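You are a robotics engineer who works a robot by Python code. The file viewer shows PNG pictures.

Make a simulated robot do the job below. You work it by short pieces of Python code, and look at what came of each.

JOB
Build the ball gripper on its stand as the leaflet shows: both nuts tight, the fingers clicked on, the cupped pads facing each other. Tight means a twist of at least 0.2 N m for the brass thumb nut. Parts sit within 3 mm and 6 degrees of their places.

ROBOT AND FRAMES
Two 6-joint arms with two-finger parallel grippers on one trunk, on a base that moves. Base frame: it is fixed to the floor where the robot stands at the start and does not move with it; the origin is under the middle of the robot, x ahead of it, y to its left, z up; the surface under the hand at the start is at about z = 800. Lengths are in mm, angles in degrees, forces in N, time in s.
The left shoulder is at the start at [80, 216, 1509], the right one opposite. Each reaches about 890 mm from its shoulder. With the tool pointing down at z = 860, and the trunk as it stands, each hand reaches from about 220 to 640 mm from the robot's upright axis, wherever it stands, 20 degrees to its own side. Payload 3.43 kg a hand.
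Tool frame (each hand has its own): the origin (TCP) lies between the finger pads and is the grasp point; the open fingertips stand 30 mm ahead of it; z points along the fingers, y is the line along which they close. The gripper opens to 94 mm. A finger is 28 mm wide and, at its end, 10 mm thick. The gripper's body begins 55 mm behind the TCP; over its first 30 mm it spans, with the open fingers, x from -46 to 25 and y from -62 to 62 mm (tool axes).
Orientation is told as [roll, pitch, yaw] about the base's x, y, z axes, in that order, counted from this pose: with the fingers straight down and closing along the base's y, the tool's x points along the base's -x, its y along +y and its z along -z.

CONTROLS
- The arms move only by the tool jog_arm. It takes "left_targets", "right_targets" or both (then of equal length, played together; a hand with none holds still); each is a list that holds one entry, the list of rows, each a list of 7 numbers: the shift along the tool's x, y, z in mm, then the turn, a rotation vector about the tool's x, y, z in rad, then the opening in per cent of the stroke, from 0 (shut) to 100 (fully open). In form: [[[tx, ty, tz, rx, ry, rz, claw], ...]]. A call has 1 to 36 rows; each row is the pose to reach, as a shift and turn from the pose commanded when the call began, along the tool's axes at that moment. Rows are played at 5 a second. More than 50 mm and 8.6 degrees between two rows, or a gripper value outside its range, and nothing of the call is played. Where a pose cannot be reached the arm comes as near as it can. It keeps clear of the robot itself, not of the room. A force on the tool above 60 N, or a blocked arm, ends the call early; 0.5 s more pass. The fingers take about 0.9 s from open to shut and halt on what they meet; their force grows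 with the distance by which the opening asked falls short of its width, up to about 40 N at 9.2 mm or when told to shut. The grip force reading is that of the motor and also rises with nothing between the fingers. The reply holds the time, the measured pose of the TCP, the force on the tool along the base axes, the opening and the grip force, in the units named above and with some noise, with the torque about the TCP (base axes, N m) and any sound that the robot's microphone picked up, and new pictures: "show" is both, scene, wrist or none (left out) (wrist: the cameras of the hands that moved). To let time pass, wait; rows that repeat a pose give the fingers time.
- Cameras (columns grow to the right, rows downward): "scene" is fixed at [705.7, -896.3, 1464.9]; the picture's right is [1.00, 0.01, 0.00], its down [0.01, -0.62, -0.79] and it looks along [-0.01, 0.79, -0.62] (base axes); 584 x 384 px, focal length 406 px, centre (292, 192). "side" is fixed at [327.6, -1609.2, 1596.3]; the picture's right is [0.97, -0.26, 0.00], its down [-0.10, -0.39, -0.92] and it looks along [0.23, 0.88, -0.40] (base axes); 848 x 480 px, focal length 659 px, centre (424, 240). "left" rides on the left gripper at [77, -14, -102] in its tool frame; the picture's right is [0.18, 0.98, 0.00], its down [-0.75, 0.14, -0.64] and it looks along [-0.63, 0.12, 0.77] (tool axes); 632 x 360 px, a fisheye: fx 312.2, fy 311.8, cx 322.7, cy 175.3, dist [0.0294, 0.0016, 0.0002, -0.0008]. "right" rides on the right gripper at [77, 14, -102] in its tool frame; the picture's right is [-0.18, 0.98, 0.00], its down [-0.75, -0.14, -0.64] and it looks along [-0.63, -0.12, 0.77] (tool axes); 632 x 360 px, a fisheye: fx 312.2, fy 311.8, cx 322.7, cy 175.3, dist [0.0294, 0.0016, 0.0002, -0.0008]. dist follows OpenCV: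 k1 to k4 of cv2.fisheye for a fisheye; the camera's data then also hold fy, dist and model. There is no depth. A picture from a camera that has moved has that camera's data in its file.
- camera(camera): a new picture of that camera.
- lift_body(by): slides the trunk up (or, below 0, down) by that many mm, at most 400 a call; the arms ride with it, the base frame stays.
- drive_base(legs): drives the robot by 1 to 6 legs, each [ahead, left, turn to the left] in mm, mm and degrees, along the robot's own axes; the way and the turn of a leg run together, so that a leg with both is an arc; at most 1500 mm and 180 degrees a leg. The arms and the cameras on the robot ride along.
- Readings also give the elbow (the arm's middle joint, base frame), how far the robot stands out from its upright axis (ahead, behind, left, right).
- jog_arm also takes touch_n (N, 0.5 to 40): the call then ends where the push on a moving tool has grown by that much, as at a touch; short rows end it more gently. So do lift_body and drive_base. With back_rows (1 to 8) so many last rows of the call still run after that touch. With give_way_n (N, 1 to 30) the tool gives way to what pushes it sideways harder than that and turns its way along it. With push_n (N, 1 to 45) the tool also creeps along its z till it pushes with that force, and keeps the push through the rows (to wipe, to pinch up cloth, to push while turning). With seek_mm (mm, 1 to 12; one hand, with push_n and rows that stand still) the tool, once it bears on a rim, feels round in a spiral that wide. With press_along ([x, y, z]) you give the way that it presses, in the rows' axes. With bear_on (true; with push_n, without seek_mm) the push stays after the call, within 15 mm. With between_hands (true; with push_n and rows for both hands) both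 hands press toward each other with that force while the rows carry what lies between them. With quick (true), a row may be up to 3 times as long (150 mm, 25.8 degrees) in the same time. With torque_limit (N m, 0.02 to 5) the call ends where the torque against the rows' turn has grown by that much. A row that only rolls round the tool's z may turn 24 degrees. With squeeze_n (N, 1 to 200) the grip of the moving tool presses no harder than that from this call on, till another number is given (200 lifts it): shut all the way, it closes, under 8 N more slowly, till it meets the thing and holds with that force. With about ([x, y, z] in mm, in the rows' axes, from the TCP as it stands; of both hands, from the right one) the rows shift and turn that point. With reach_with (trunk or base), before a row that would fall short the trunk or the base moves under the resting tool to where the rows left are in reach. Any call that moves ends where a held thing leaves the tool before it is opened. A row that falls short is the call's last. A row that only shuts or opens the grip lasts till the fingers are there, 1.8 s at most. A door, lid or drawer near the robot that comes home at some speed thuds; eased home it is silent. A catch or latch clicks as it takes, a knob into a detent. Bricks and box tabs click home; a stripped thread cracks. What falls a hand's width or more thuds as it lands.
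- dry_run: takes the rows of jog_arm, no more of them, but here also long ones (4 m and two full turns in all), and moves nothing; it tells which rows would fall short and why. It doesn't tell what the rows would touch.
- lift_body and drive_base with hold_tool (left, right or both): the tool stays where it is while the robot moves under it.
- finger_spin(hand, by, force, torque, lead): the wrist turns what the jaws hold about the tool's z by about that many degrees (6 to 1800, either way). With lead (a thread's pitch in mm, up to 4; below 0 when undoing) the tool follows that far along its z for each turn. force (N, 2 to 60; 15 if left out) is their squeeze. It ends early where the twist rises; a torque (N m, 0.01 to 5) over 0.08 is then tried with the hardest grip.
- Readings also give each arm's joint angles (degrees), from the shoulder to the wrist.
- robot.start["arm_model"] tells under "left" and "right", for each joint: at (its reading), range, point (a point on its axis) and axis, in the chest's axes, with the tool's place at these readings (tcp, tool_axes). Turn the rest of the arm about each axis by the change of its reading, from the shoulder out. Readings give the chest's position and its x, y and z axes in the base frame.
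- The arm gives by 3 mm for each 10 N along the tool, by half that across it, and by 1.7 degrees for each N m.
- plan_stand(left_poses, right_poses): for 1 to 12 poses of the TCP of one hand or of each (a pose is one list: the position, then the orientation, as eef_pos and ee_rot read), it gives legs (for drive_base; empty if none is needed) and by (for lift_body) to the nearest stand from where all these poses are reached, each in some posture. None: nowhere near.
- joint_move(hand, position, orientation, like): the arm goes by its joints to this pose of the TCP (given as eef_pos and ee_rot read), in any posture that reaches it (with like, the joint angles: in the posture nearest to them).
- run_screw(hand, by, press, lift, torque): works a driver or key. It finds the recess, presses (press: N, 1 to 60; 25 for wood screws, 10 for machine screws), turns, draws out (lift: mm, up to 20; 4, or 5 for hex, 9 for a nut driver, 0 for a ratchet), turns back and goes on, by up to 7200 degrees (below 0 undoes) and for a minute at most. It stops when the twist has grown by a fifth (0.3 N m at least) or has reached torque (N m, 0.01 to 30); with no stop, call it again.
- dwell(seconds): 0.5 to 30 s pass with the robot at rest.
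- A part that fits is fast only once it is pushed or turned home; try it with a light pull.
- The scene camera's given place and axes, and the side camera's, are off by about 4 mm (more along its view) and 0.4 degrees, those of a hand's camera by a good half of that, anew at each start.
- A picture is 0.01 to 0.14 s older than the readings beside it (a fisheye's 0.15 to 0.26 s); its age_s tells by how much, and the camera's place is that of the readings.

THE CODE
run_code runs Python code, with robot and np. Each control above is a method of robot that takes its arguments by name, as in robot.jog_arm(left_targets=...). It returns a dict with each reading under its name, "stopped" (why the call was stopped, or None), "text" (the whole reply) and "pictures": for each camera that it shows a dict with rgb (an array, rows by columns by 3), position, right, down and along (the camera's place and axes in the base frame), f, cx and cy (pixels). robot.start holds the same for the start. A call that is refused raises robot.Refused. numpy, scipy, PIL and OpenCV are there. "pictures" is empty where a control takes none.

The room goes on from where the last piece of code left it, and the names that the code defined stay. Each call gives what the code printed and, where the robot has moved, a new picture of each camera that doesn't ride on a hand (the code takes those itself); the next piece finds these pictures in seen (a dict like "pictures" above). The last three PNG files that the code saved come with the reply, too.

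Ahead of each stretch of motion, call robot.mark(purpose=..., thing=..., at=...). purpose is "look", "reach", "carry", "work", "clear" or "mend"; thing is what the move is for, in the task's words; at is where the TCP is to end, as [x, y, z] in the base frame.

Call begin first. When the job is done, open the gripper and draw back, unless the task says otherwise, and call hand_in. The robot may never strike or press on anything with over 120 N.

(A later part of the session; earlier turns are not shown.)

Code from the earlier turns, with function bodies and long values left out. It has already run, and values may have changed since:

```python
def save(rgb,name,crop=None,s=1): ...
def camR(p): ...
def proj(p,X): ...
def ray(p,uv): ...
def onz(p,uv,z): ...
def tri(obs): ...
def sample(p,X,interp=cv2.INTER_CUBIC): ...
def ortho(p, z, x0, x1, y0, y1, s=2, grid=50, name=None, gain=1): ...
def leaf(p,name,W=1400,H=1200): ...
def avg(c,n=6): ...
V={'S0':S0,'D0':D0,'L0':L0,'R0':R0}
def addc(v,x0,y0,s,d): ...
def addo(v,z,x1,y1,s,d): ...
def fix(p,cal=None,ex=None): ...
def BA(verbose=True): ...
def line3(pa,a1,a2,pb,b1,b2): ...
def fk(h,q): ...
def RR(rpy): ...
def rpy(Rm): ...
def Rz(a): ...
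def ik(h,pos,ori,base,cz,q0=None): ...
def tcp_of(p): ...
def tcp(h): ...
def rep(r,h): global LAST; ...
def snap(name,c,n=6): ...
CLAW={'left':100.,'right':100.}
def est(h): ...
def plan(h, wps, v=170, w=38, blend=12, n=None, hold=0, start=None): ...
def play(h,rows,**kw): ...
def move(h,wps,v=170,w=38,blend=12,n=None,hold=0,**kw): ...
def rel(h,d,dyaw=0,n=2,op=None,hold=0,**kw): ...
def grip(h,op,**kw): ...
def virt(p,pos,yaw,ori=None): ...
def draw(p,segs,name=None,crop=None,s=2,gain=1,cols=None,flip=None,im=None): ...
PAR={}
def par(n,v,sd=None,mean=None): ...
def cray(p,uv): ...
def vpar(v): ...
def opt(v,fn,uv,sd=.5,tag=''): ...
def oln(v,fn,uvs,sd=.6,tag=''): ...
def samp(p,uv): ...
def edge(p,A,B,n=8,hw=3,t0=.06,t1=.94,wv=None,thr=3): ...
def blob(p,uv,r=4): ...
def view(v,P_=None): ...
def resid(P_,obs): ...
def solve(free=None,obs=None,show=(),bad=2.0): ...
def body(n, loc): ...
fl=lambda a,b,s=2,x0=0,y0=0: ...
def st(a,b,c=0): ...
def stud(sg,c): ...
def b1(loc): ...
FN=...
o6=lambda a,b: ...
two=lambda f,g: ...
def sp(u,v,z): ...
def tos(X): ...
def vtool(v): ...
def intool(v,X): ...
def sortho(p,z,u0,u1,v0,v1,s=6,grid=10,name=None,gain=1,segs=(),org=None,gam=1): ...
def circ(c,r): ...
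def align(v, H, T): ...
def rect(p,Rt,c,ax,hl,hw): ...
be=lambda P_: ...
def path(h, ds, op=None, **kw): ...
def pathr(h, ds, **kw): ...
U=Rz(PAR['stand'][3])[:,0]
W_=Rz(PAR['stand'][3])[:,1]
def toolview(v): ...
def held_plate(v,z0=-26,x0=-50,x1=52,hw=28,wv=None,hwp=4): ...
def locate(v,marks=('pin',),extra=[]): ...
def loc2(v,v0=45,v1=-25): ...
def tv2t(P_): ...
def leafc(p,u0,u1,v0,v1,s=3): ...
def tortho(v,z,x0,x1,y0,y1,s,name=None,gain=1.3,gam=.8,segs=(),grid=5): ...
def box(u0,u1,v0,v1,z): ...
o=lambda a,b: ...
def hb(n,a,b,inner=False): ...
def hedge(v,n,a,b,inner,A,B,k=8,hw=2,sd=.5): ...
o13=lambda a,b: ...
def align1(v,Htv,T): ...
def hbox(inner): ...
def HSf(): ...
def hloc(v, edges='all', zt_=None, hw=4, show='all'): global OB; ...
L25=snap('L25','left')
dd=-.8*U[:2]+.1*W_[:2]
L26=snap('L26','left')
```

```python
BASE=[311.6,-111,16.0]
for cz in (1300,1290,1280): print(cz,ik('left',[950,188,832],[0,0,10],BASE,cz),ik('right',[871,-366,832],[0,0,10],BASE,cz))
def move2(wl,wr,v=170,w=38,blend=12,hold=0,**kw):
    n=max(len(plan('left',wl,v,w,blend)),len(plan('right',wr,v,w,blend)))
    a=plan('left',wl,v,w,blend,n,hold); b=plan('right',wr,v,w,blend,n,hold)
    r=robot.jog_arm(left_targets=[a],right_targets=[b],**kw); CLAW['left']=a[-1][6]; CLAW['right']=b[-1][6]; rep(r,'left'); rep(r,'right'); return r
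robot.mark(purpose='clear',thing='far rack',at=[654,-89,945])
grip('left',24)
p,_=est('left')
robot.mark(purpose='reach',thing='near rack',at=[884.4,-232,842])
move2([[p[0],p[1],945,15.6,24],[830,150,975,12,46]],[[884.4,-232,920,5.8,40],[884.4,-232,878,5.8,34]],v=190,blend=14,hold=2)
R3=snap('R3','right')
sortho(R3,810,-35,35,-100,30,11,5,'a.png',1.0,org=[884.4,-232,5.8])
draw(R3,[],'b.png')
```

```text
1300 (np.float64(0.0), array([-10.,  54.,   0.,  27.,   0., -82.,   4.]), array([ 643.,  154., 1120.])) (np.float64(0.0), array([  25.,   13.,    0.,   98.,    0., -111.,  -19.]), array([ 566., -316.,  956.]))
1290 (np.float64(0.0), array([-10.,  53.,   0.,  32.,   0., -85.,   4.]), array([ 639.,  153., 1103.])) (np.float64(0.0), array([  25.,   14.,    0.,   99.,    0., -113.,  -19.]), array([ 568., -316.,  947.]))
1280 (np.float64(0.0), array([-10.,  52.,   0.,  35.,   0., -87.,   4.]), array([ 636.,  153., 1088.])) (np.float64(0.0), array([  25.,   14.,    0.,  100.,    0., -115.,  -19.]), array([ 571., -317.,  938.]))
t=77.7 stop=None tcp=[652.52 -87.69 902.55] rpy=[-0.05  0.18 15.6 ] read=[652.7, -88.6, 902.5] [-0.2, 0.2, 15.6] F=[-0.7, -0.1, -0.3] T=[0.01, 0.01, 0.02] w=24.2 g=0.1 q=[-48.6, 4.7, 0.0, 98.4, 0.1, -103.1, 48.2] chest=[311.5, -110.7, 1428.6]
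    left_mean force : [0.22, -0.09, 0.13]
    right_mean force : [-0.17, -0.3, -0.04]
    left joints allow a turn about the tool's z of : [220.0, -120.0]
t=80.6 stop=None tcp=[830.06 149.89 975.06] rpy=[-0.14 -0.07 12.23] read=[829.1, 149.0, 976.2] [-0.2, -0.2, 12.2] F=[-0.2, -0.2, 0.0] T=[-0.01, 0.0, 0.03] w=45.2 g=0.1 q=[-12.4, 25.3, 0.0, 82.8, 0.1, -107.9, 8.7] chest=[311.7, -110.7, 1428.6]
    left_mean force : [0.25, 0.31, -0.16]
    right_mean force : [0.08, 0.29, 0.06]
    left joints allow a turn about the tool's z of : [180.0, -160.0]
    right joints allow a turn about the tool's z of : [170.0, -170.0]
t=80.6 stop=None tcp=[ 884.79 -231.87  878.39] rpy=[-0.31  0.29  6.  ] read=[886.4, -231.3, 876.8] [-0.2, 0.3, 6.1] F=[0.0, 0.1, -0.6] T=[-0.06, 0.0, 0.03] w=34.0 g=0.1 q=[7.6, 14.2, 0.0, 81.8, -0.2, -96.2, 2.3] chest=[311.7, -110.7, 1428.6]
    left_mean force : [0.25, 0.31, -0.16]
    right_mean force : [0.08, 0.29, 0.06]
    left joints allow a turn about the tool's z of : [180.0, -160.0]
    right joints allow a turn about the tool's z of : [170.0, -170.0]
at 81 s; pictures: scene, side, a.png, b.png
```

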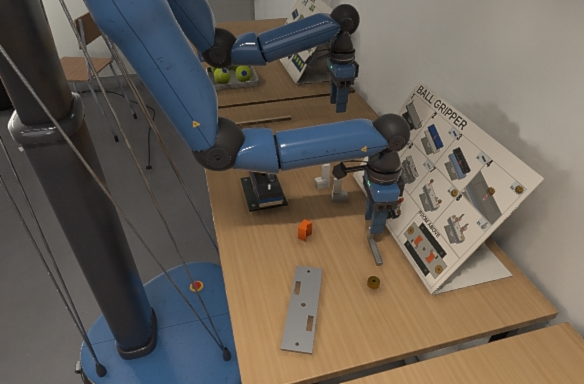

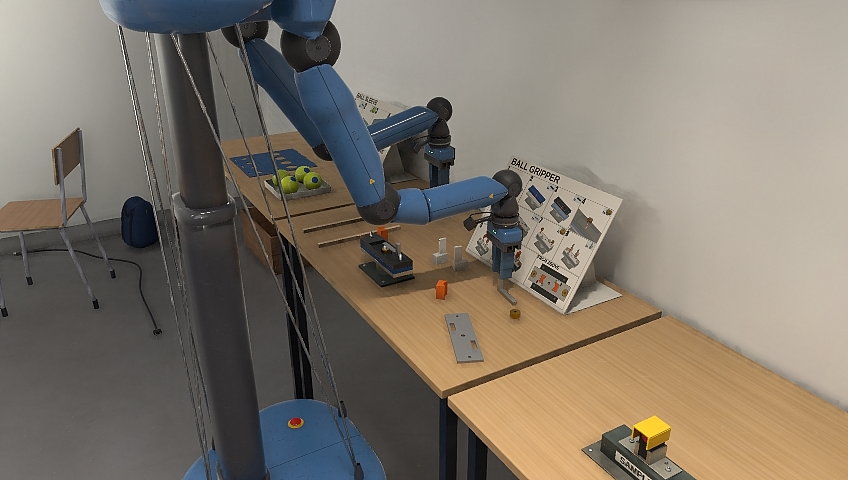

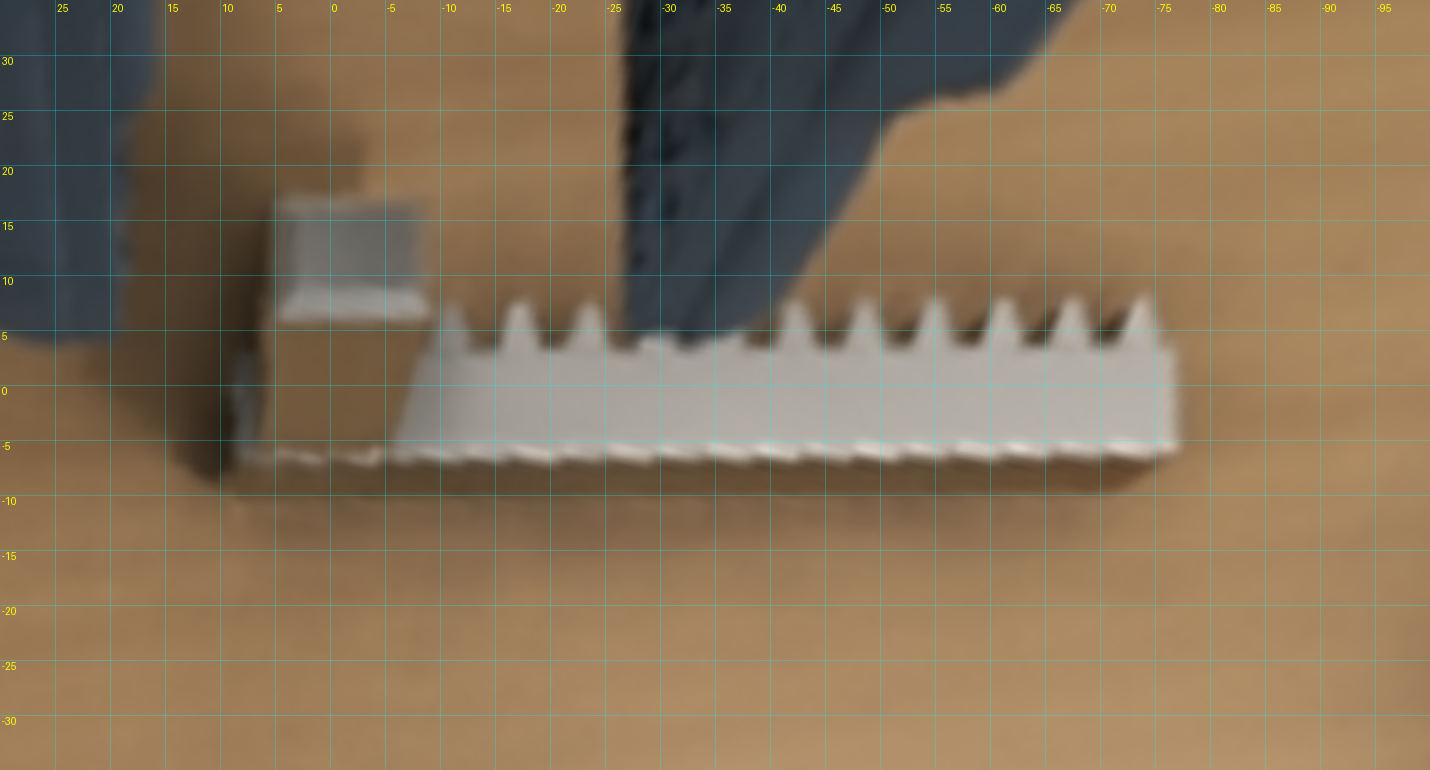

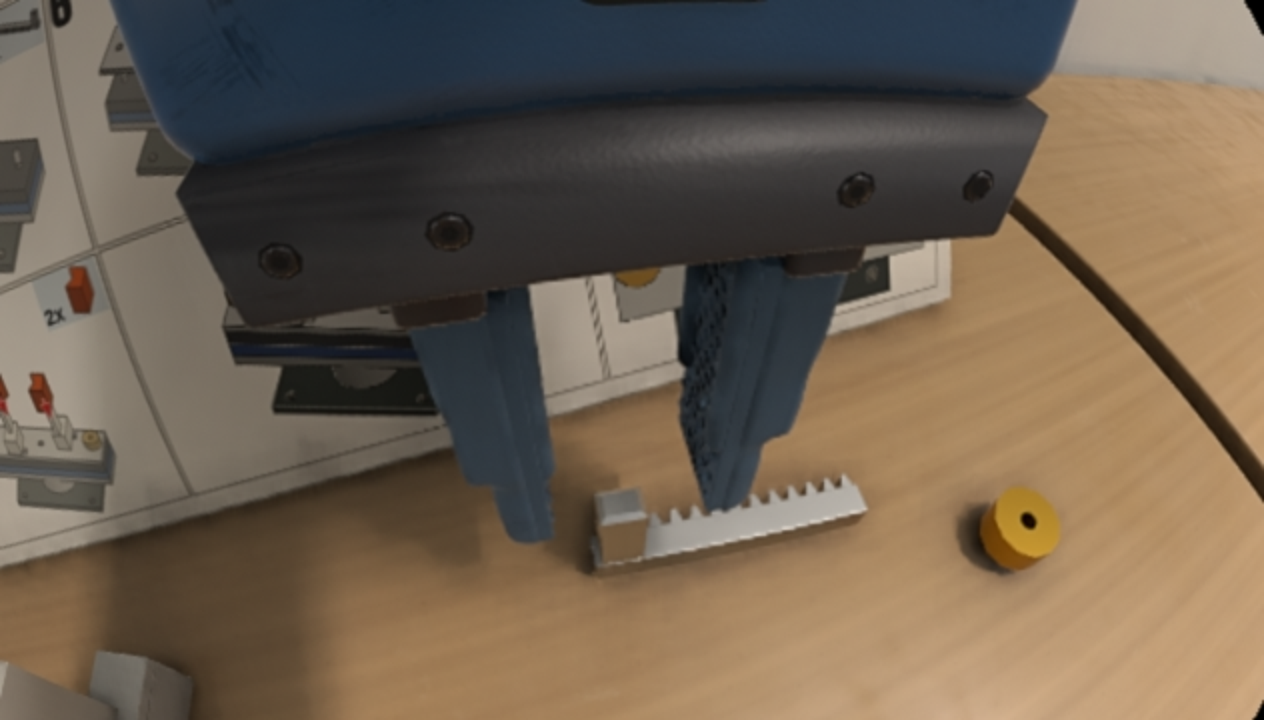

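```python
opt('R3',FN['nB'],blob(R3,fl(1028.5,521),7),.3,'nB')
move('right',[[882.6,-231.7,868,6.3,32],[882.6,-231.7,842,6.3,26]],v=70,blend=4)
grip('right',0)
R4=snap('R4','right')
tortho('R4',-32,-35,35,-100,30,11,'a.png',gain=1,gam=1)
robot.mark(purpose='carry',thing='near rack',at=list(map(float,sp(-17.6,39.5,903))))
if 10<LAST['right_width']<13:
    move('right',[[880,-231,900,6.3,0],[800,-190,948,10,0],[*sp(-10,25,950),15.4,0],[*sp(-17.6,39.4,936),15.5,0],[*sp(-17.6,39.4,917),15.5,0]],v=180,w=40,blend=13,hold=2)
    R5=snap('R5','right')
    sortho(R5,870.2,-45,45,-110,110,7,10,'b.png',1.0,HSf(),gam=.6)
    tortho('R5',-32,-35,35,-100,30,11,'c.png',gain=1,gam=.8)
```

```text
t=82.3 stop=None tcp=[ 881.81 -232.5   841.83] rpy=[ 0.25 -0.06  6.02] read=[882.8, -232.6, 841.3] [0.2, -0.3, 6.1] F=[-0.3, 0.1, -0.2] T=[0.02, 0.02, 0.02] w=27.9 g=0.1 q=[7.8, 13.6, 0.0, 76.0, 0.2, -89.4, 2.2] chest=[311.6, -110.6, 1428.6]
    right joints allow a turn about the tool's z of : [170.0, -170.0]
t=83.2 stop=None tcp=[ 882.1  -232.41  841.43] rpy=[ 0.18 -0.05  6.02] read=[883.1, -232.4, 840.9] [0.2, -0.3, 6.1] F=[0.2, 0.8, -0.4] T=[-0.04, -0.01, 0.0] w=11.4 g=39.9 q=[7.7, 13.7, 0.0, 75.8, 0.1, -89.3, 2.2] chest=[311.7, -110.5, 1428.6]
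    left_mean force : [0.03, 0.11, -0.2]
    right_mean force : [-0.03, 0.21, -0.19]
    right joints allow a turn about the tool's z of : [170.0, -170.0]
t=86.7 stop=None tcp=[597.11 -20.32 918.71] rpy=[ 0.05  0.13 15.4 ] read=[598.7, -21.6, 917.9] [0.1, 0.1, 15.5] F=[0.2, 0.5, -1.6] T=[0.05, 0.0, 0.0] w=11.4 g=39.9 q=[-45.1, -5.9, 0.0, 113.2, 0.1, -107.2, 45.6] chest=[311.6, -110.6, 1428.6]
    left_mean force : [-0.04, 0.23, -0.21]
    right_mean force : [-0.17, -0.11, -0.96]
    right joints allow a turn about the tool's z of : [120.0, -210.0]
at 87 s; pictures: scene, side, a.png, b.png, c.png
```

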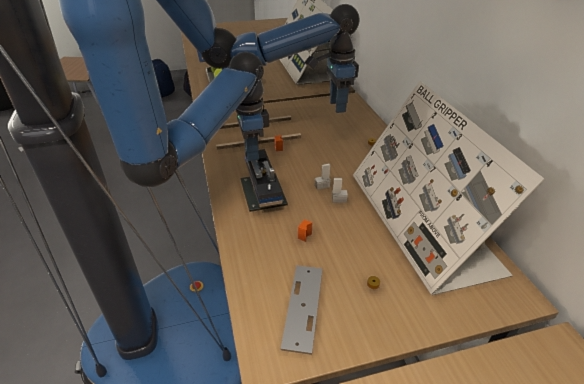

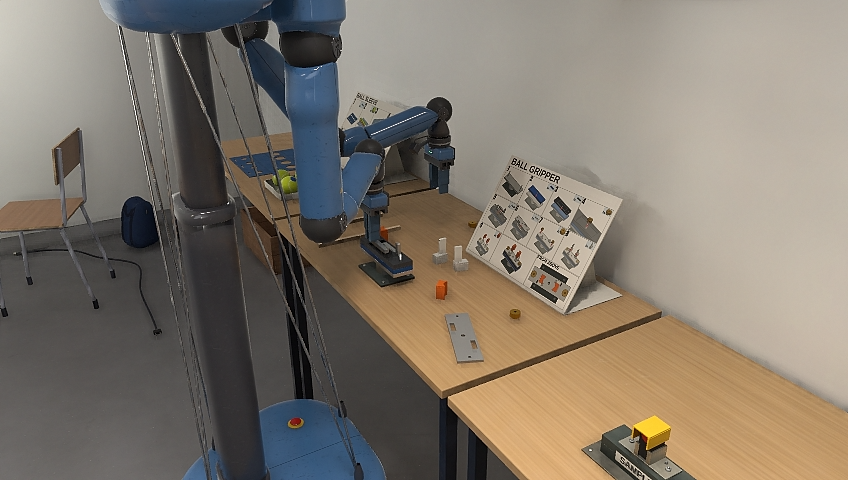

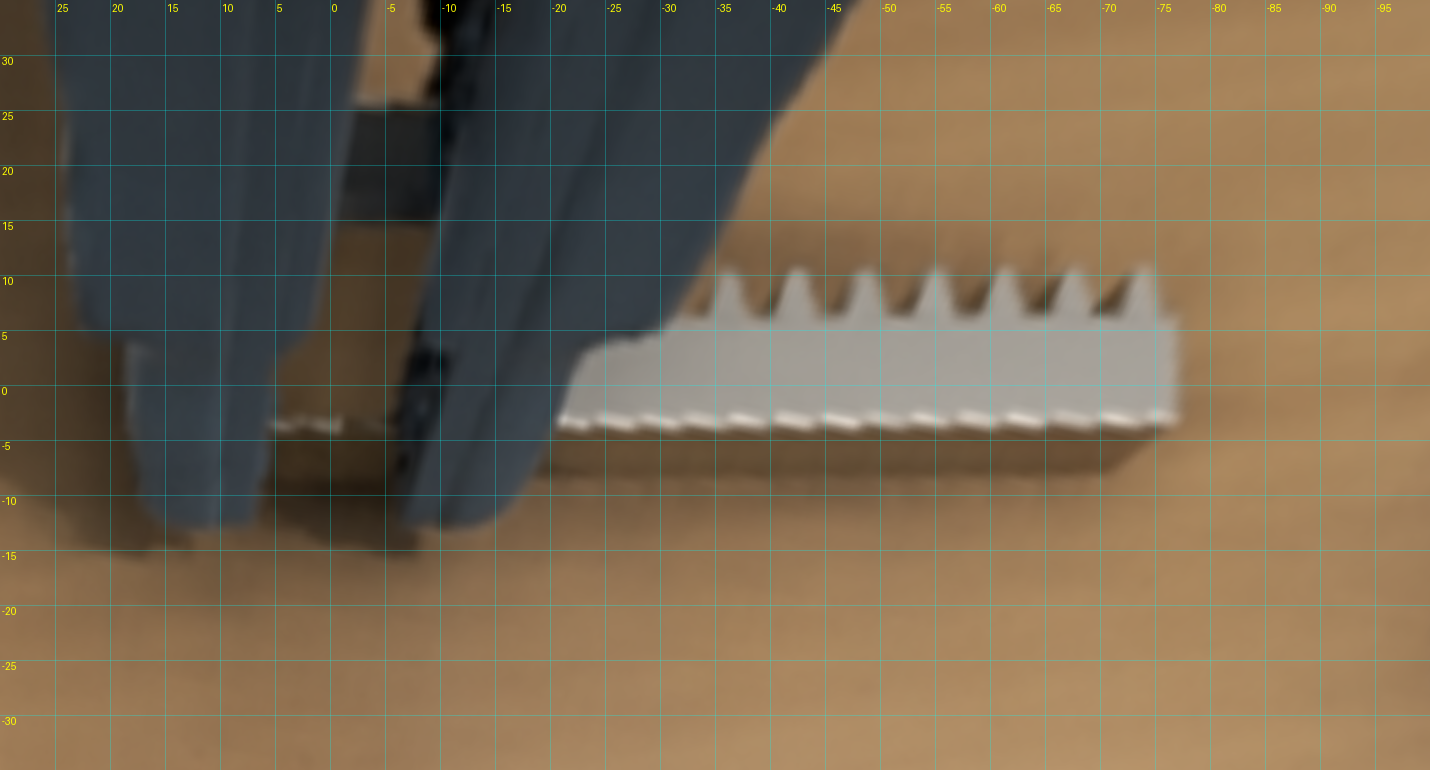

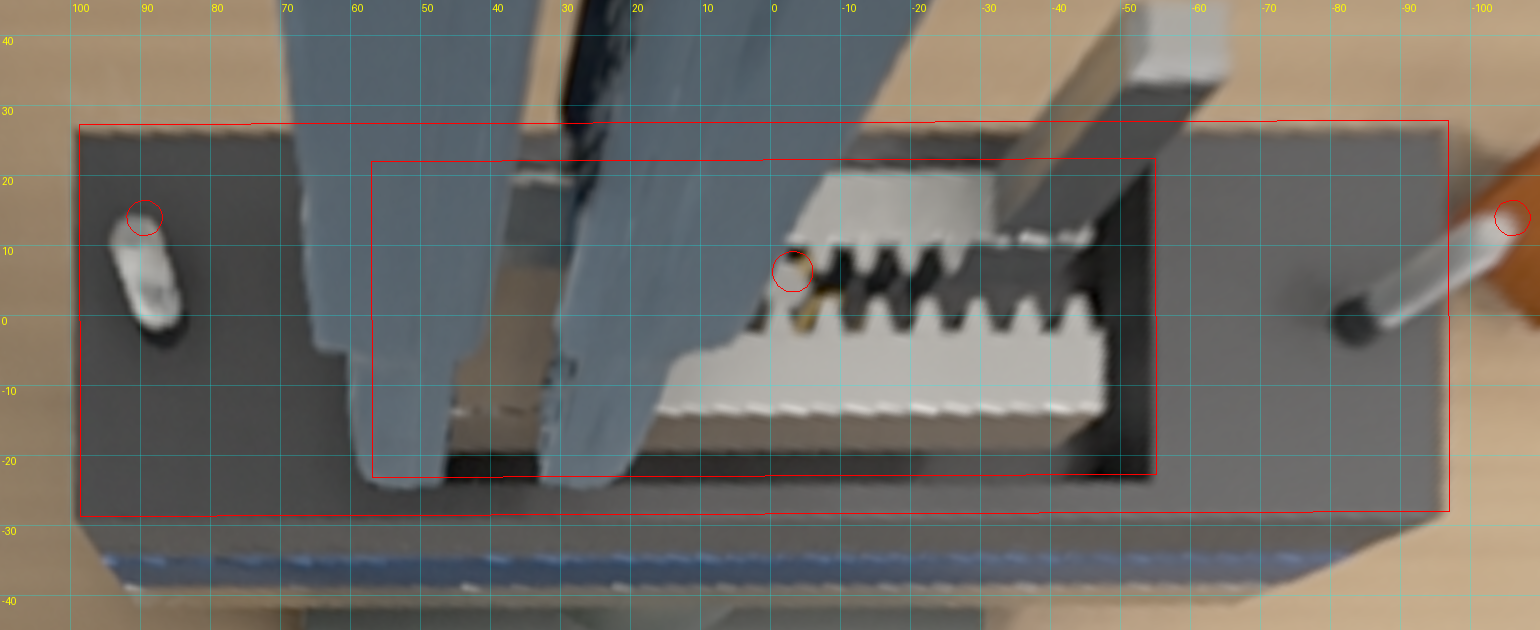

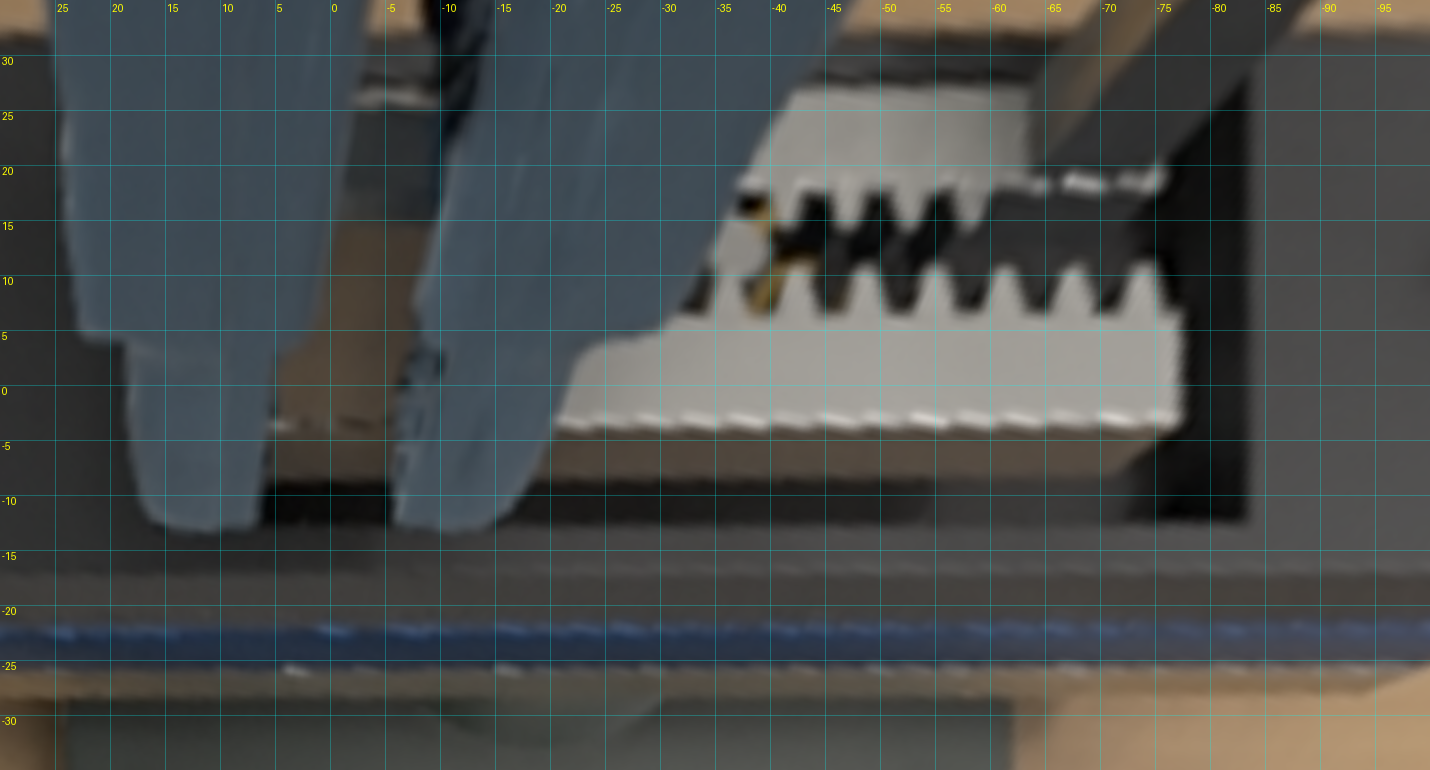

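```python
EB=[(0,(1,1),(1,-1),.01,.13),(0,(1,1),(1,-1),.82,.98),(0,(1,1),(-1,1),.05,.95),(0,(1,-1),(-1,-1),.5,.95),(1,(-1,1),(-1,-1),.35,.95),(1,(1,-1),(-1,-1),.1,.9)]
hloc('R5',EB)
dd=-.35*U[:2]-.85*W_[:2]
r=path('right',[[*dd,-k,0.0] for k in [2.5,5,5.5,5.5]])
R6=snap('R6','right'); hloc('R6',EB)
print(toolview('R6')['position'],tos(vtool('R6')[0]),tos(PAR['hous2'][:3]))
tortho('R6',-32,-25,35,-130,70,7.7,'c.png',gain=1,gam=.7)
```

```text
v_R5 [-0.41  0.78  0.88 -0.03 -0.02 -0.03] +- [0.25 0.22 0.21 0.06 0.06 0.05]
t=87.6 stop=None tcp=[597.76 -21.22 913.32] rpy=[-0.07  0.08 15.4 ] read=[598.9, -23.0, 911.7] [0.0, 0.1, 15.4] F=[0.7, -0.7, -0.7] T=[0.0, -0.03, -0.03] w=11.4 g=39.7 q=[-44.9, -6.2, 0.0, 112.2, 0.1, -106.1, 45.5] chest=[311.6, -110.5, 1428.6]
    right joints allow a turn about the tool's z of : [120.0, -210.0]
v_R6 [-0.36  0.52  0.61 -0.01 -0.01 -0.01] +- [0.24 0.21 0.2  0.06 0.06 0.05]
[-73.91087906  14.85275523  98.85426008] [-17.83750367  39.6490072  913.19873536] [ -0.27402963   0.70044135 869.90473366]
at 88 s; pictures: scene, side, c.png
```

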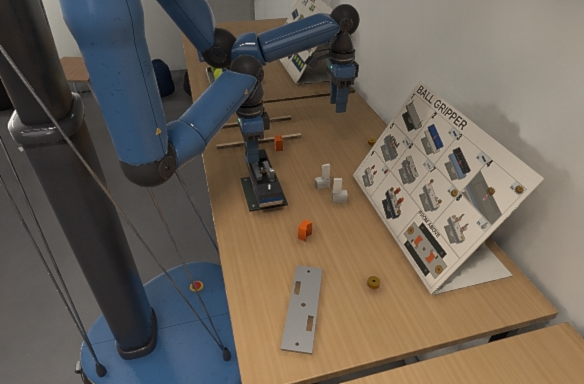

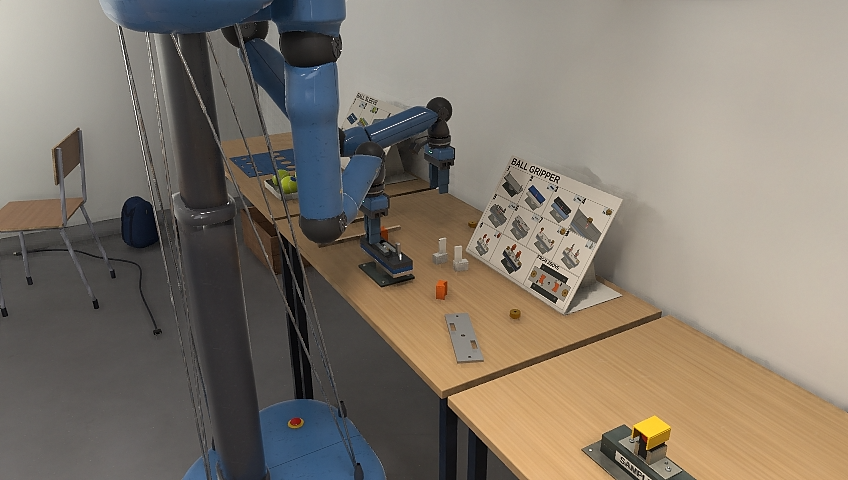

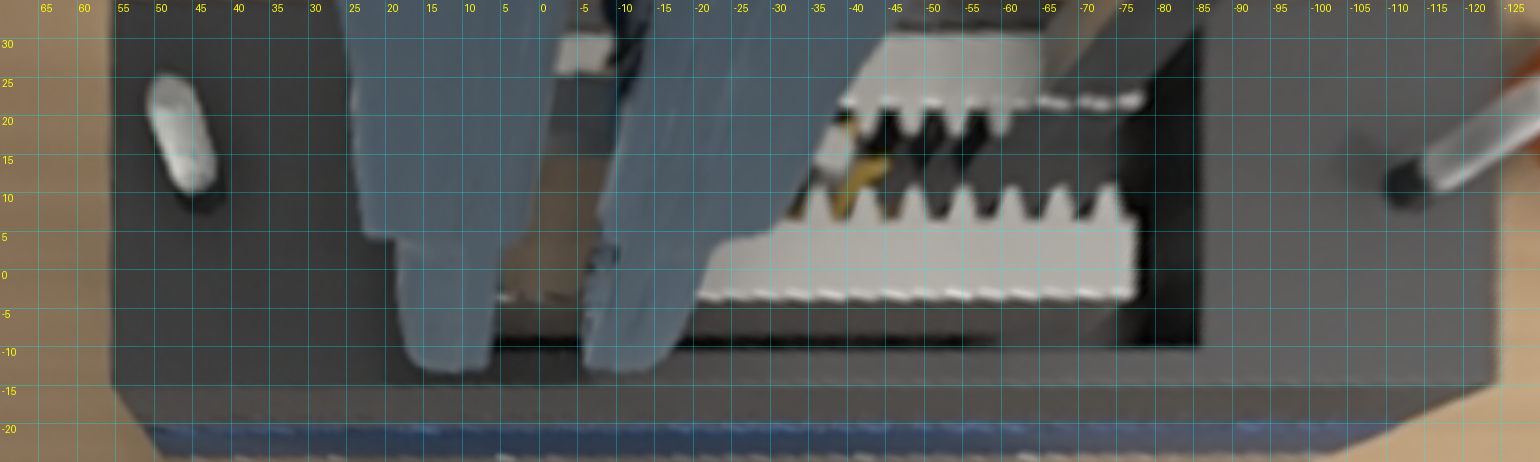

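```python
dd=-.1*W_[:2]
r=path('right',[[*dd,-k,0.0] for k in [1.2,2.8,4.8,7.5,10,12,13.5,15,16.5,18]],touch_n=5)
R7=snap('R7','right'); hloc('R7',EB);print(tos(vtool('R7')[0]))
sortho(V['R7'],869.5,-45,45,-110,110,7,10,'a.png',1.0,HSf(),gam=.7)
```

```text
t=88.8 stop=stopped in row 4 (right hand): the force on the tool changed by as much as was asked; the commanded pose now lies on the row's line, as far along as the tool got tcp=[597.39 -21.19 913.27] rpy=[-0.    0.1  15.41] read=[598.6, -22.9, 911.7] [0.1, 0.1, 15.5] F=[0.3, 0.4, -0.2] T=[0.03, 0.0, -0.02] w=11.4 g=39.5 q=[-45.0, -6.2, 0.0, 112.3, 0.1, -106.1, 45.6] chest=[311.9, -110.5, 1428.6]
    right joints allow a turn about the tool's z of : [120.0, -210.0]
    stopped in row 4 (right hand) : the force on the tool changed by as much as was asked; the commanded pose now lies on the row's line, as far along as the tool got
v_R7 [-0.26  0.02  1.25  0.    0.01 -0.03] +- [0.24 0.21 0.2  0.06 0.06 0.05]
[-18.16696482  39.88754405 912.31565413]
at 89 s; pictures: scene, side, a.png
```

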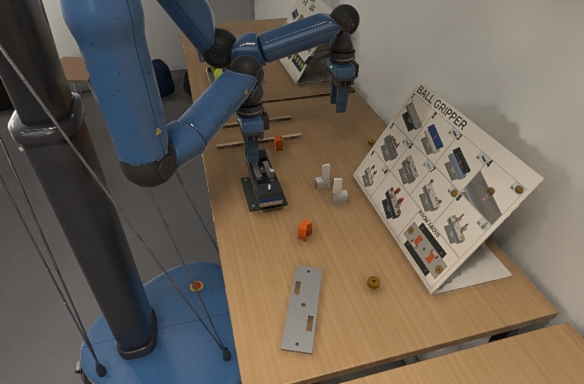

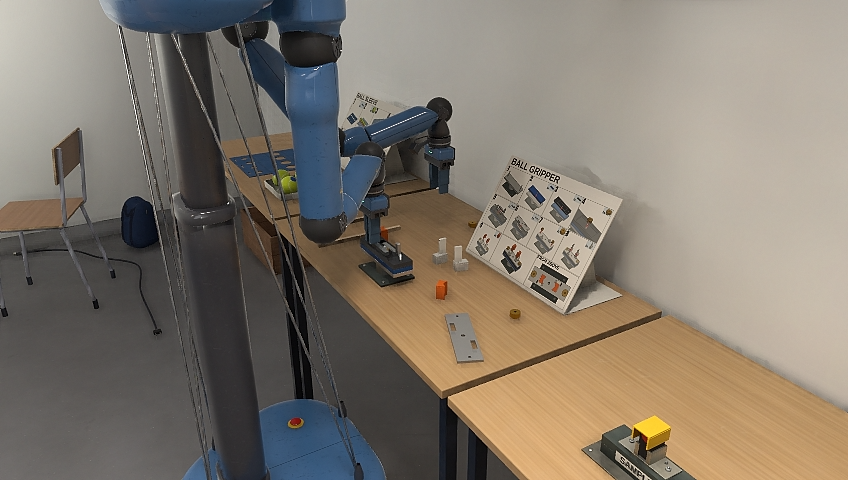

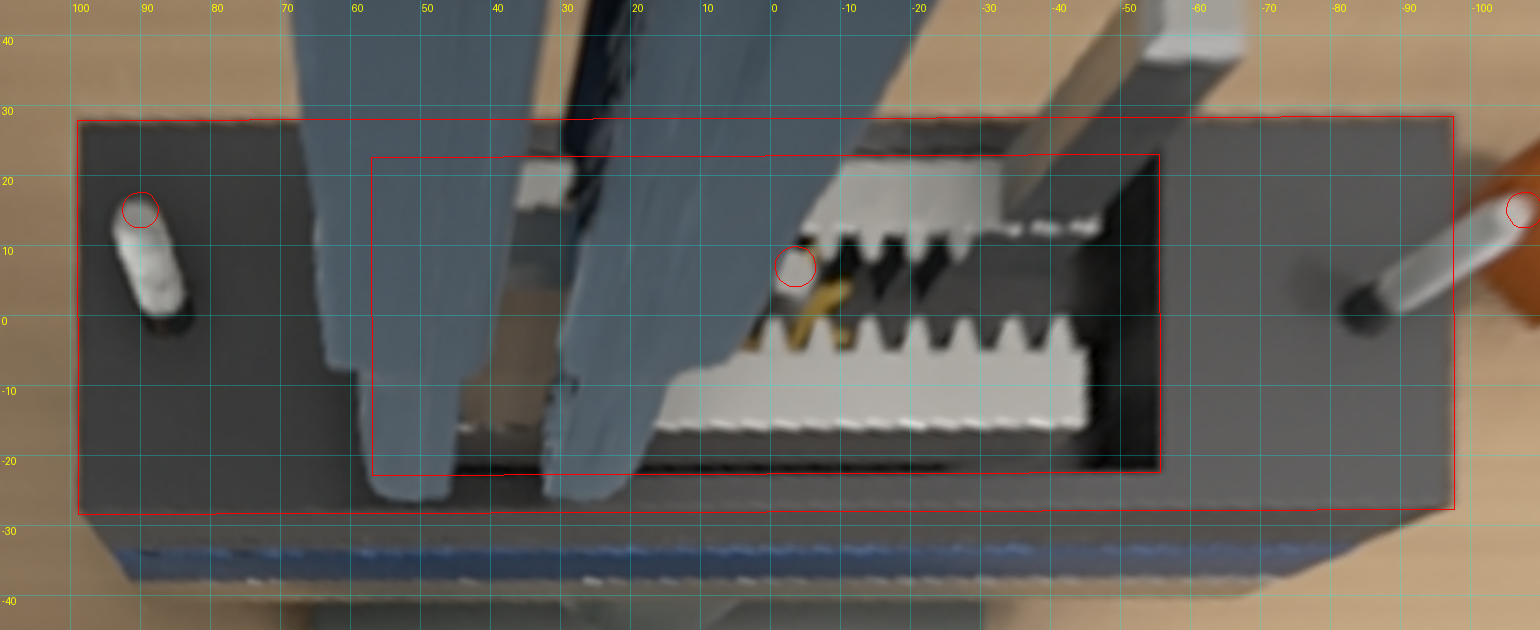

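```python
def gear(c,ph=0,z=869.3):
    P_=[]
    for k in range(10):
        for r_,da in[(7.5,-11),(10,-7.5),(12,-2.5),(12,2.5),(10,7.5),(7.5,11)]:
            a=np.radians(36*k+ph+da); P_.append(sp(c[0]+r_*np.cos(a),c[1]+r_*np.sin(a),z))
    return P_+P_[:1]
p,Rt=vtool('R7')
def rackB(z): 
    P_=[[-3.6,8.3,z],[6.3,8.3,z]]
    for k in range(11):
        y=-11.05-6.283*k; P_+=[[6.3,y+1.9,z],[10.8,y+.45,z],[10.8,y-.45,z],[6.3,y-1.9,z]]
    P_+=[[6.3,-77.3,z],[-3.6,-77.3,z],P_[0]]; return [p+Rt@tv2t(x) for x in P_]
a=sortho(V['R7'],869.3,-30,28,-40,25,14,5,None,1.1,[gear((.2,.2)),rackB(-32),rackB(-41.3)],gam=.7)
b=sortho(V['R7'],869.3,-30,28,-40,25,14,0,None,1.1,[],gam=.7)
save(np.hstack([a,b]),'a.png')
```

```text
at 89 s; pictures: a.png
```

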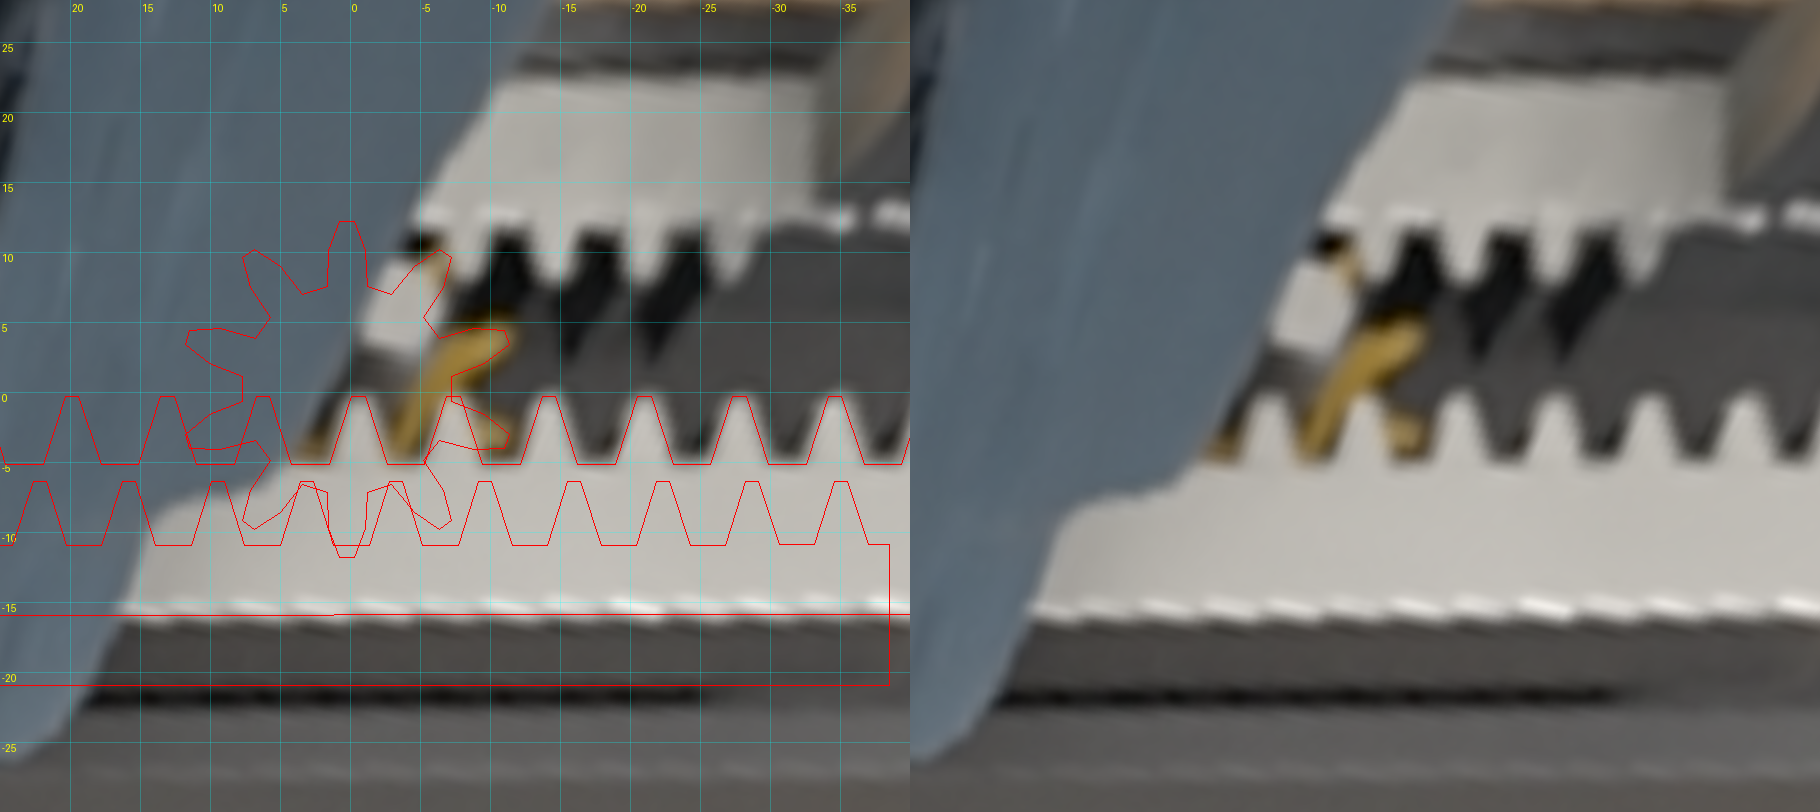

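```python
dd=-.55*U[:2]-.1*W_[:2]
r=path('right',[[*dd,-k,0.0] for k in [-.3,.6,2,4,6.5,9,11,12.5,14,15.5,17]],touch_n=6)
R8=snap('R8','right'); hloc('R8',EB);print(tos(vtool('R8')[0]))
sortho(V['R8'],869.5,-45,45,-110,110,7,10,'a.png',1.0,HSf(),gam=.7)
```

```text
t=90.3 stop=stopped in row 5 (right hand): the force on the tool changed by as much as was asked; the commanded pose now lies on the row's line, as far along as the tool got tcp=[598.23 -21.8  912.77] rpy=[-0.06  0.03 15.37] read=[598.5, -22.7, 911.3] [0.0, 0.1, 15.4] F=[0.4, 0.0, 1.2] T=[-0.03, -0.02, 0.0] w=11.4 g=40.3 q=[-45.0, -6.2, 0.0, 112.3, 0.1, -106.1, 45.6] chest=[311.4, -110.5, 1428.6]
    right joints allow a turn about the tool's z of : [120.0, -210.0]
    stopped in row 5 (right hand) : the force on the tool changed by as much as was asked; the commanded pose now lies on the row's line, as far along as the tool got
v_R8 [ 0.14 -0.49  0.32  0.04  0.   -0.04] +- [0.24 0.21 0.2  0.06 0.06 0.05]
[-18.46991363  39.65579887 912.16754872]
at 90 s; pictures: scene, side, a.png
```

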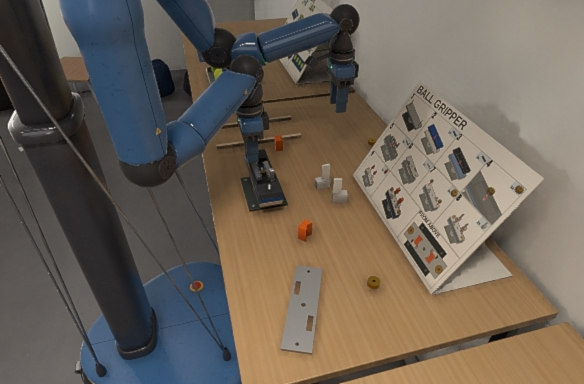

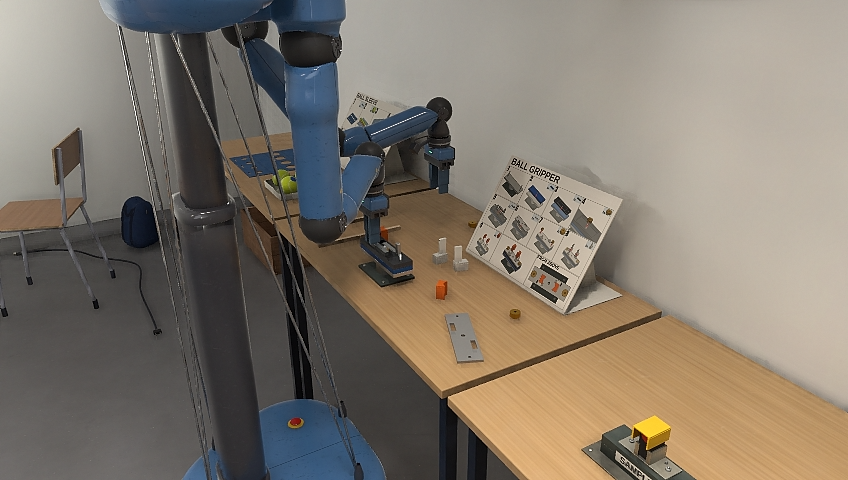

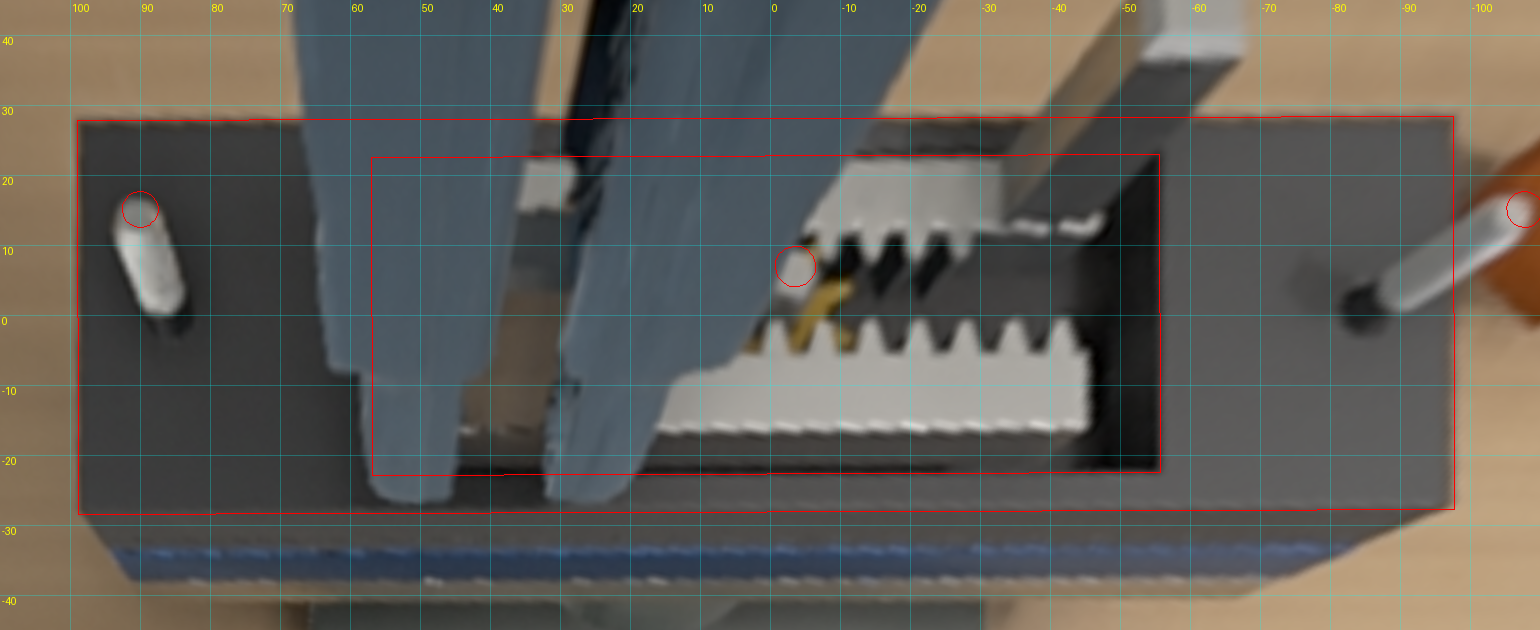

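```python
dd=-.6*U[:2]
r=path('right',[[*dd,-k,0.0] for k in [-1.2,-.6,1,3.5,6.5,9,11,12.5,14,15.5,17]],touch_n=6)
R9=snap('R9','right'); hloc('R9',EB);print(tos(vtool('R9')[0]))
sortho(V['R9'],869.5,-45,45,-110,110,7,10,'a.png',1.0,[],gam=.7)
```

```text
t=92.7 stop=stopped in row 9 (right hand): the force on the tool changed by as much as was asked; the commanded pose now lies on the row's line, as far along as the tool got tcp=[596.58 -21.96 902.34] rpy=[-0.    0.05 15.34] read=[597.5, -22.7, 902.7] [0.0, 0.0, 15.5] F=[-1.0, -0.7, 0.9] T=[-0.03, 0.0, 0.0] w=11.4 g=40.0 q=[-45.1, -6.6, 0.0, 110.8, 0.1, -104.2, 45.7] chest=[311.4, -110.6, 1428.6]
    right joints allow a turn about the tool's z of : [120.0, -210.0]
    stopped in row 9 (right hand) : the force on the tool changed by as much as was asked; the commanded pose now lies on the row's line, as far along as the tool got
v_R9 [-0.24  0.55  0.64 -0.04 -0.   -0.02] +- [0.24 0.21 0.2  0.06 0.06 0.05]
[-19.04038644  39.35106087 902.25926696]
at 93 s; pictures: scene, side, a.png
```

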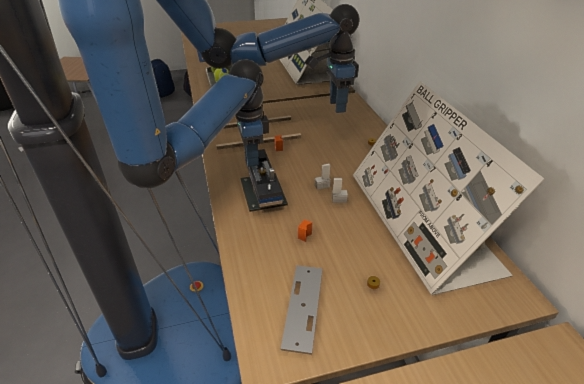

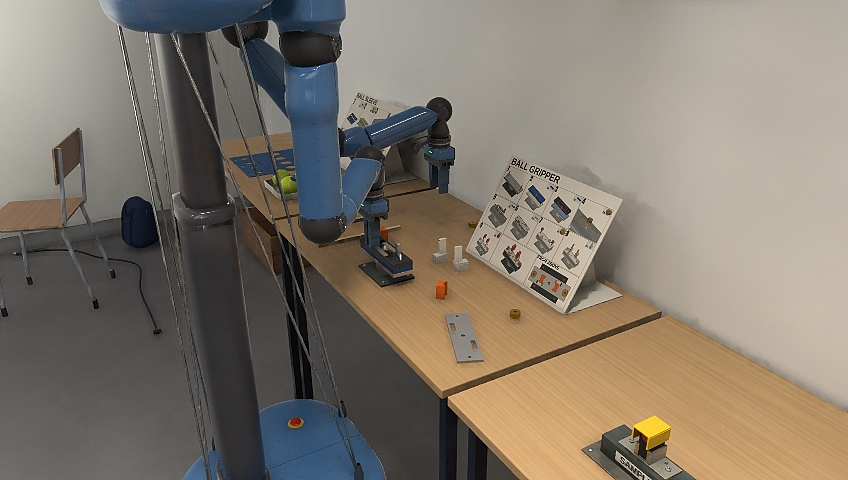

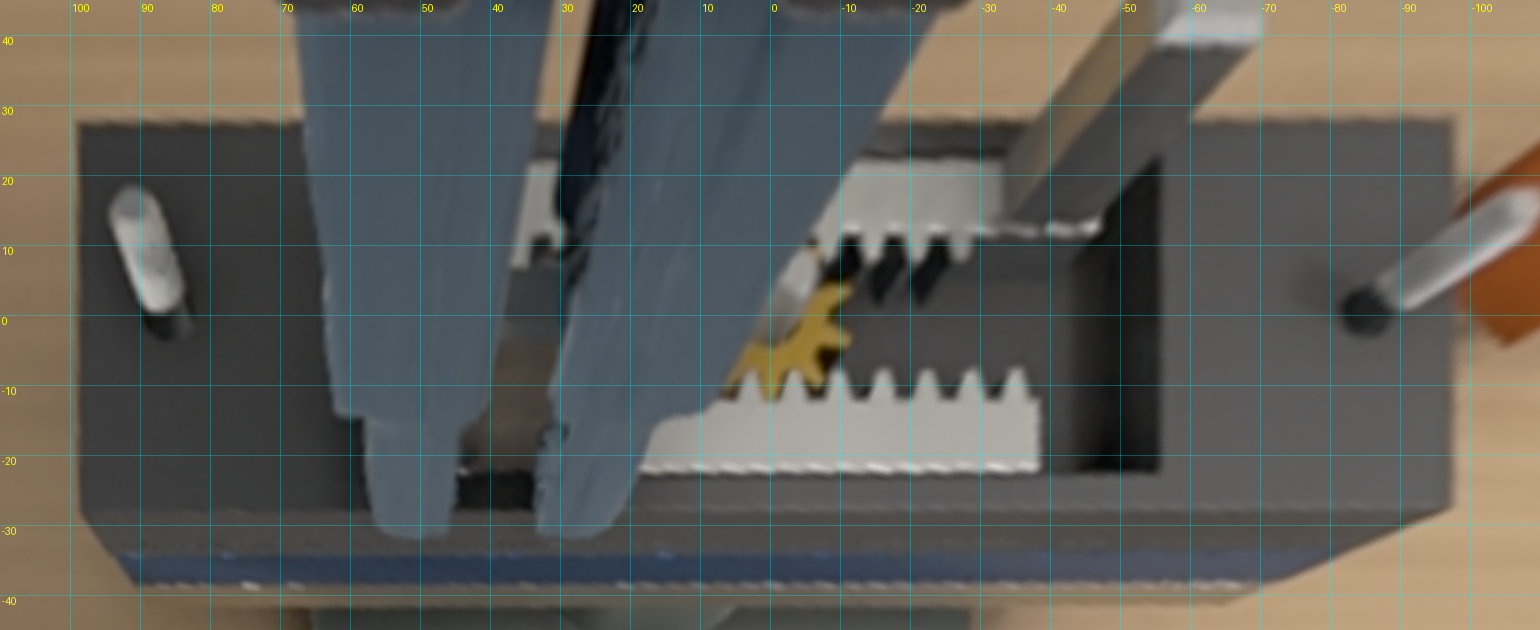

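```python
robot.mark(purpose='clear',thing='near rack',at=[597,-22,945])
grip('right',24)
p,_=est('right')
robot.mark(purpose='reach',thing='cover plate',at=[727.5,-415.5,831])
move('right',[[p[0],p[1],945,15.4,24],[*sp(5,-42,953),81.7,76]],v=170,w=42,blend=10,hold=2)
R10=snap('R10','right')
sortho(R10,869.5,-45,45,-110,110,7,10,'a.png',1.0,HSf(),gam=.7)
draw(R10,[],'b.png')
```

```text
t=93.4 stop=None tcp=[595.92 -22.23 901.15] rpy=[ 0.1   0.17 15.42] read=[596.0, -23.3, 901.6] [0.1, 0.0, 15.5] F=[-0.5, -0.5, 1.1] T=[-0.03, 0.01, 0.01] w=24.5 g=0.1 q=[-45.3, -6.7, 0.0, 110.9, 0.1, -104.2, 45.8] chest=[311.5, -110.6, 1428.6]
    left_mean force : [-0.09, -0.11, -0.12]
    right_mean force : [0.24, -0.01, 0.64]
    right joints allow a turn about the tool's z of : [120.0, -210.0]
t=96.3 stop=None tcp=[642.91 -93.25 953.95] rpy=[-0.1   0.13 81.77] read=[644.1, -94.2, 953.6] [-0.1, 0.0, 81.8] F=[0.4, 0.2, -0.4] T=[-0.01, 0.0, 0.01] w=74.4 g=0.1 q=[-29.8, -9.6, 0.0, 123.4, -0.1, -113.7, -36.0] chest=[311.6, -110.6, 1428.6]
    left_mean force : [0.16, -0.01, 0.32]
    right_mean force : [-0.82, -0.03, -0.04]
    right joints allow a turn about the tool's z of : [200.0, -130.0]
at 96 s; pictures: scene, side, a.png, b.png
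```

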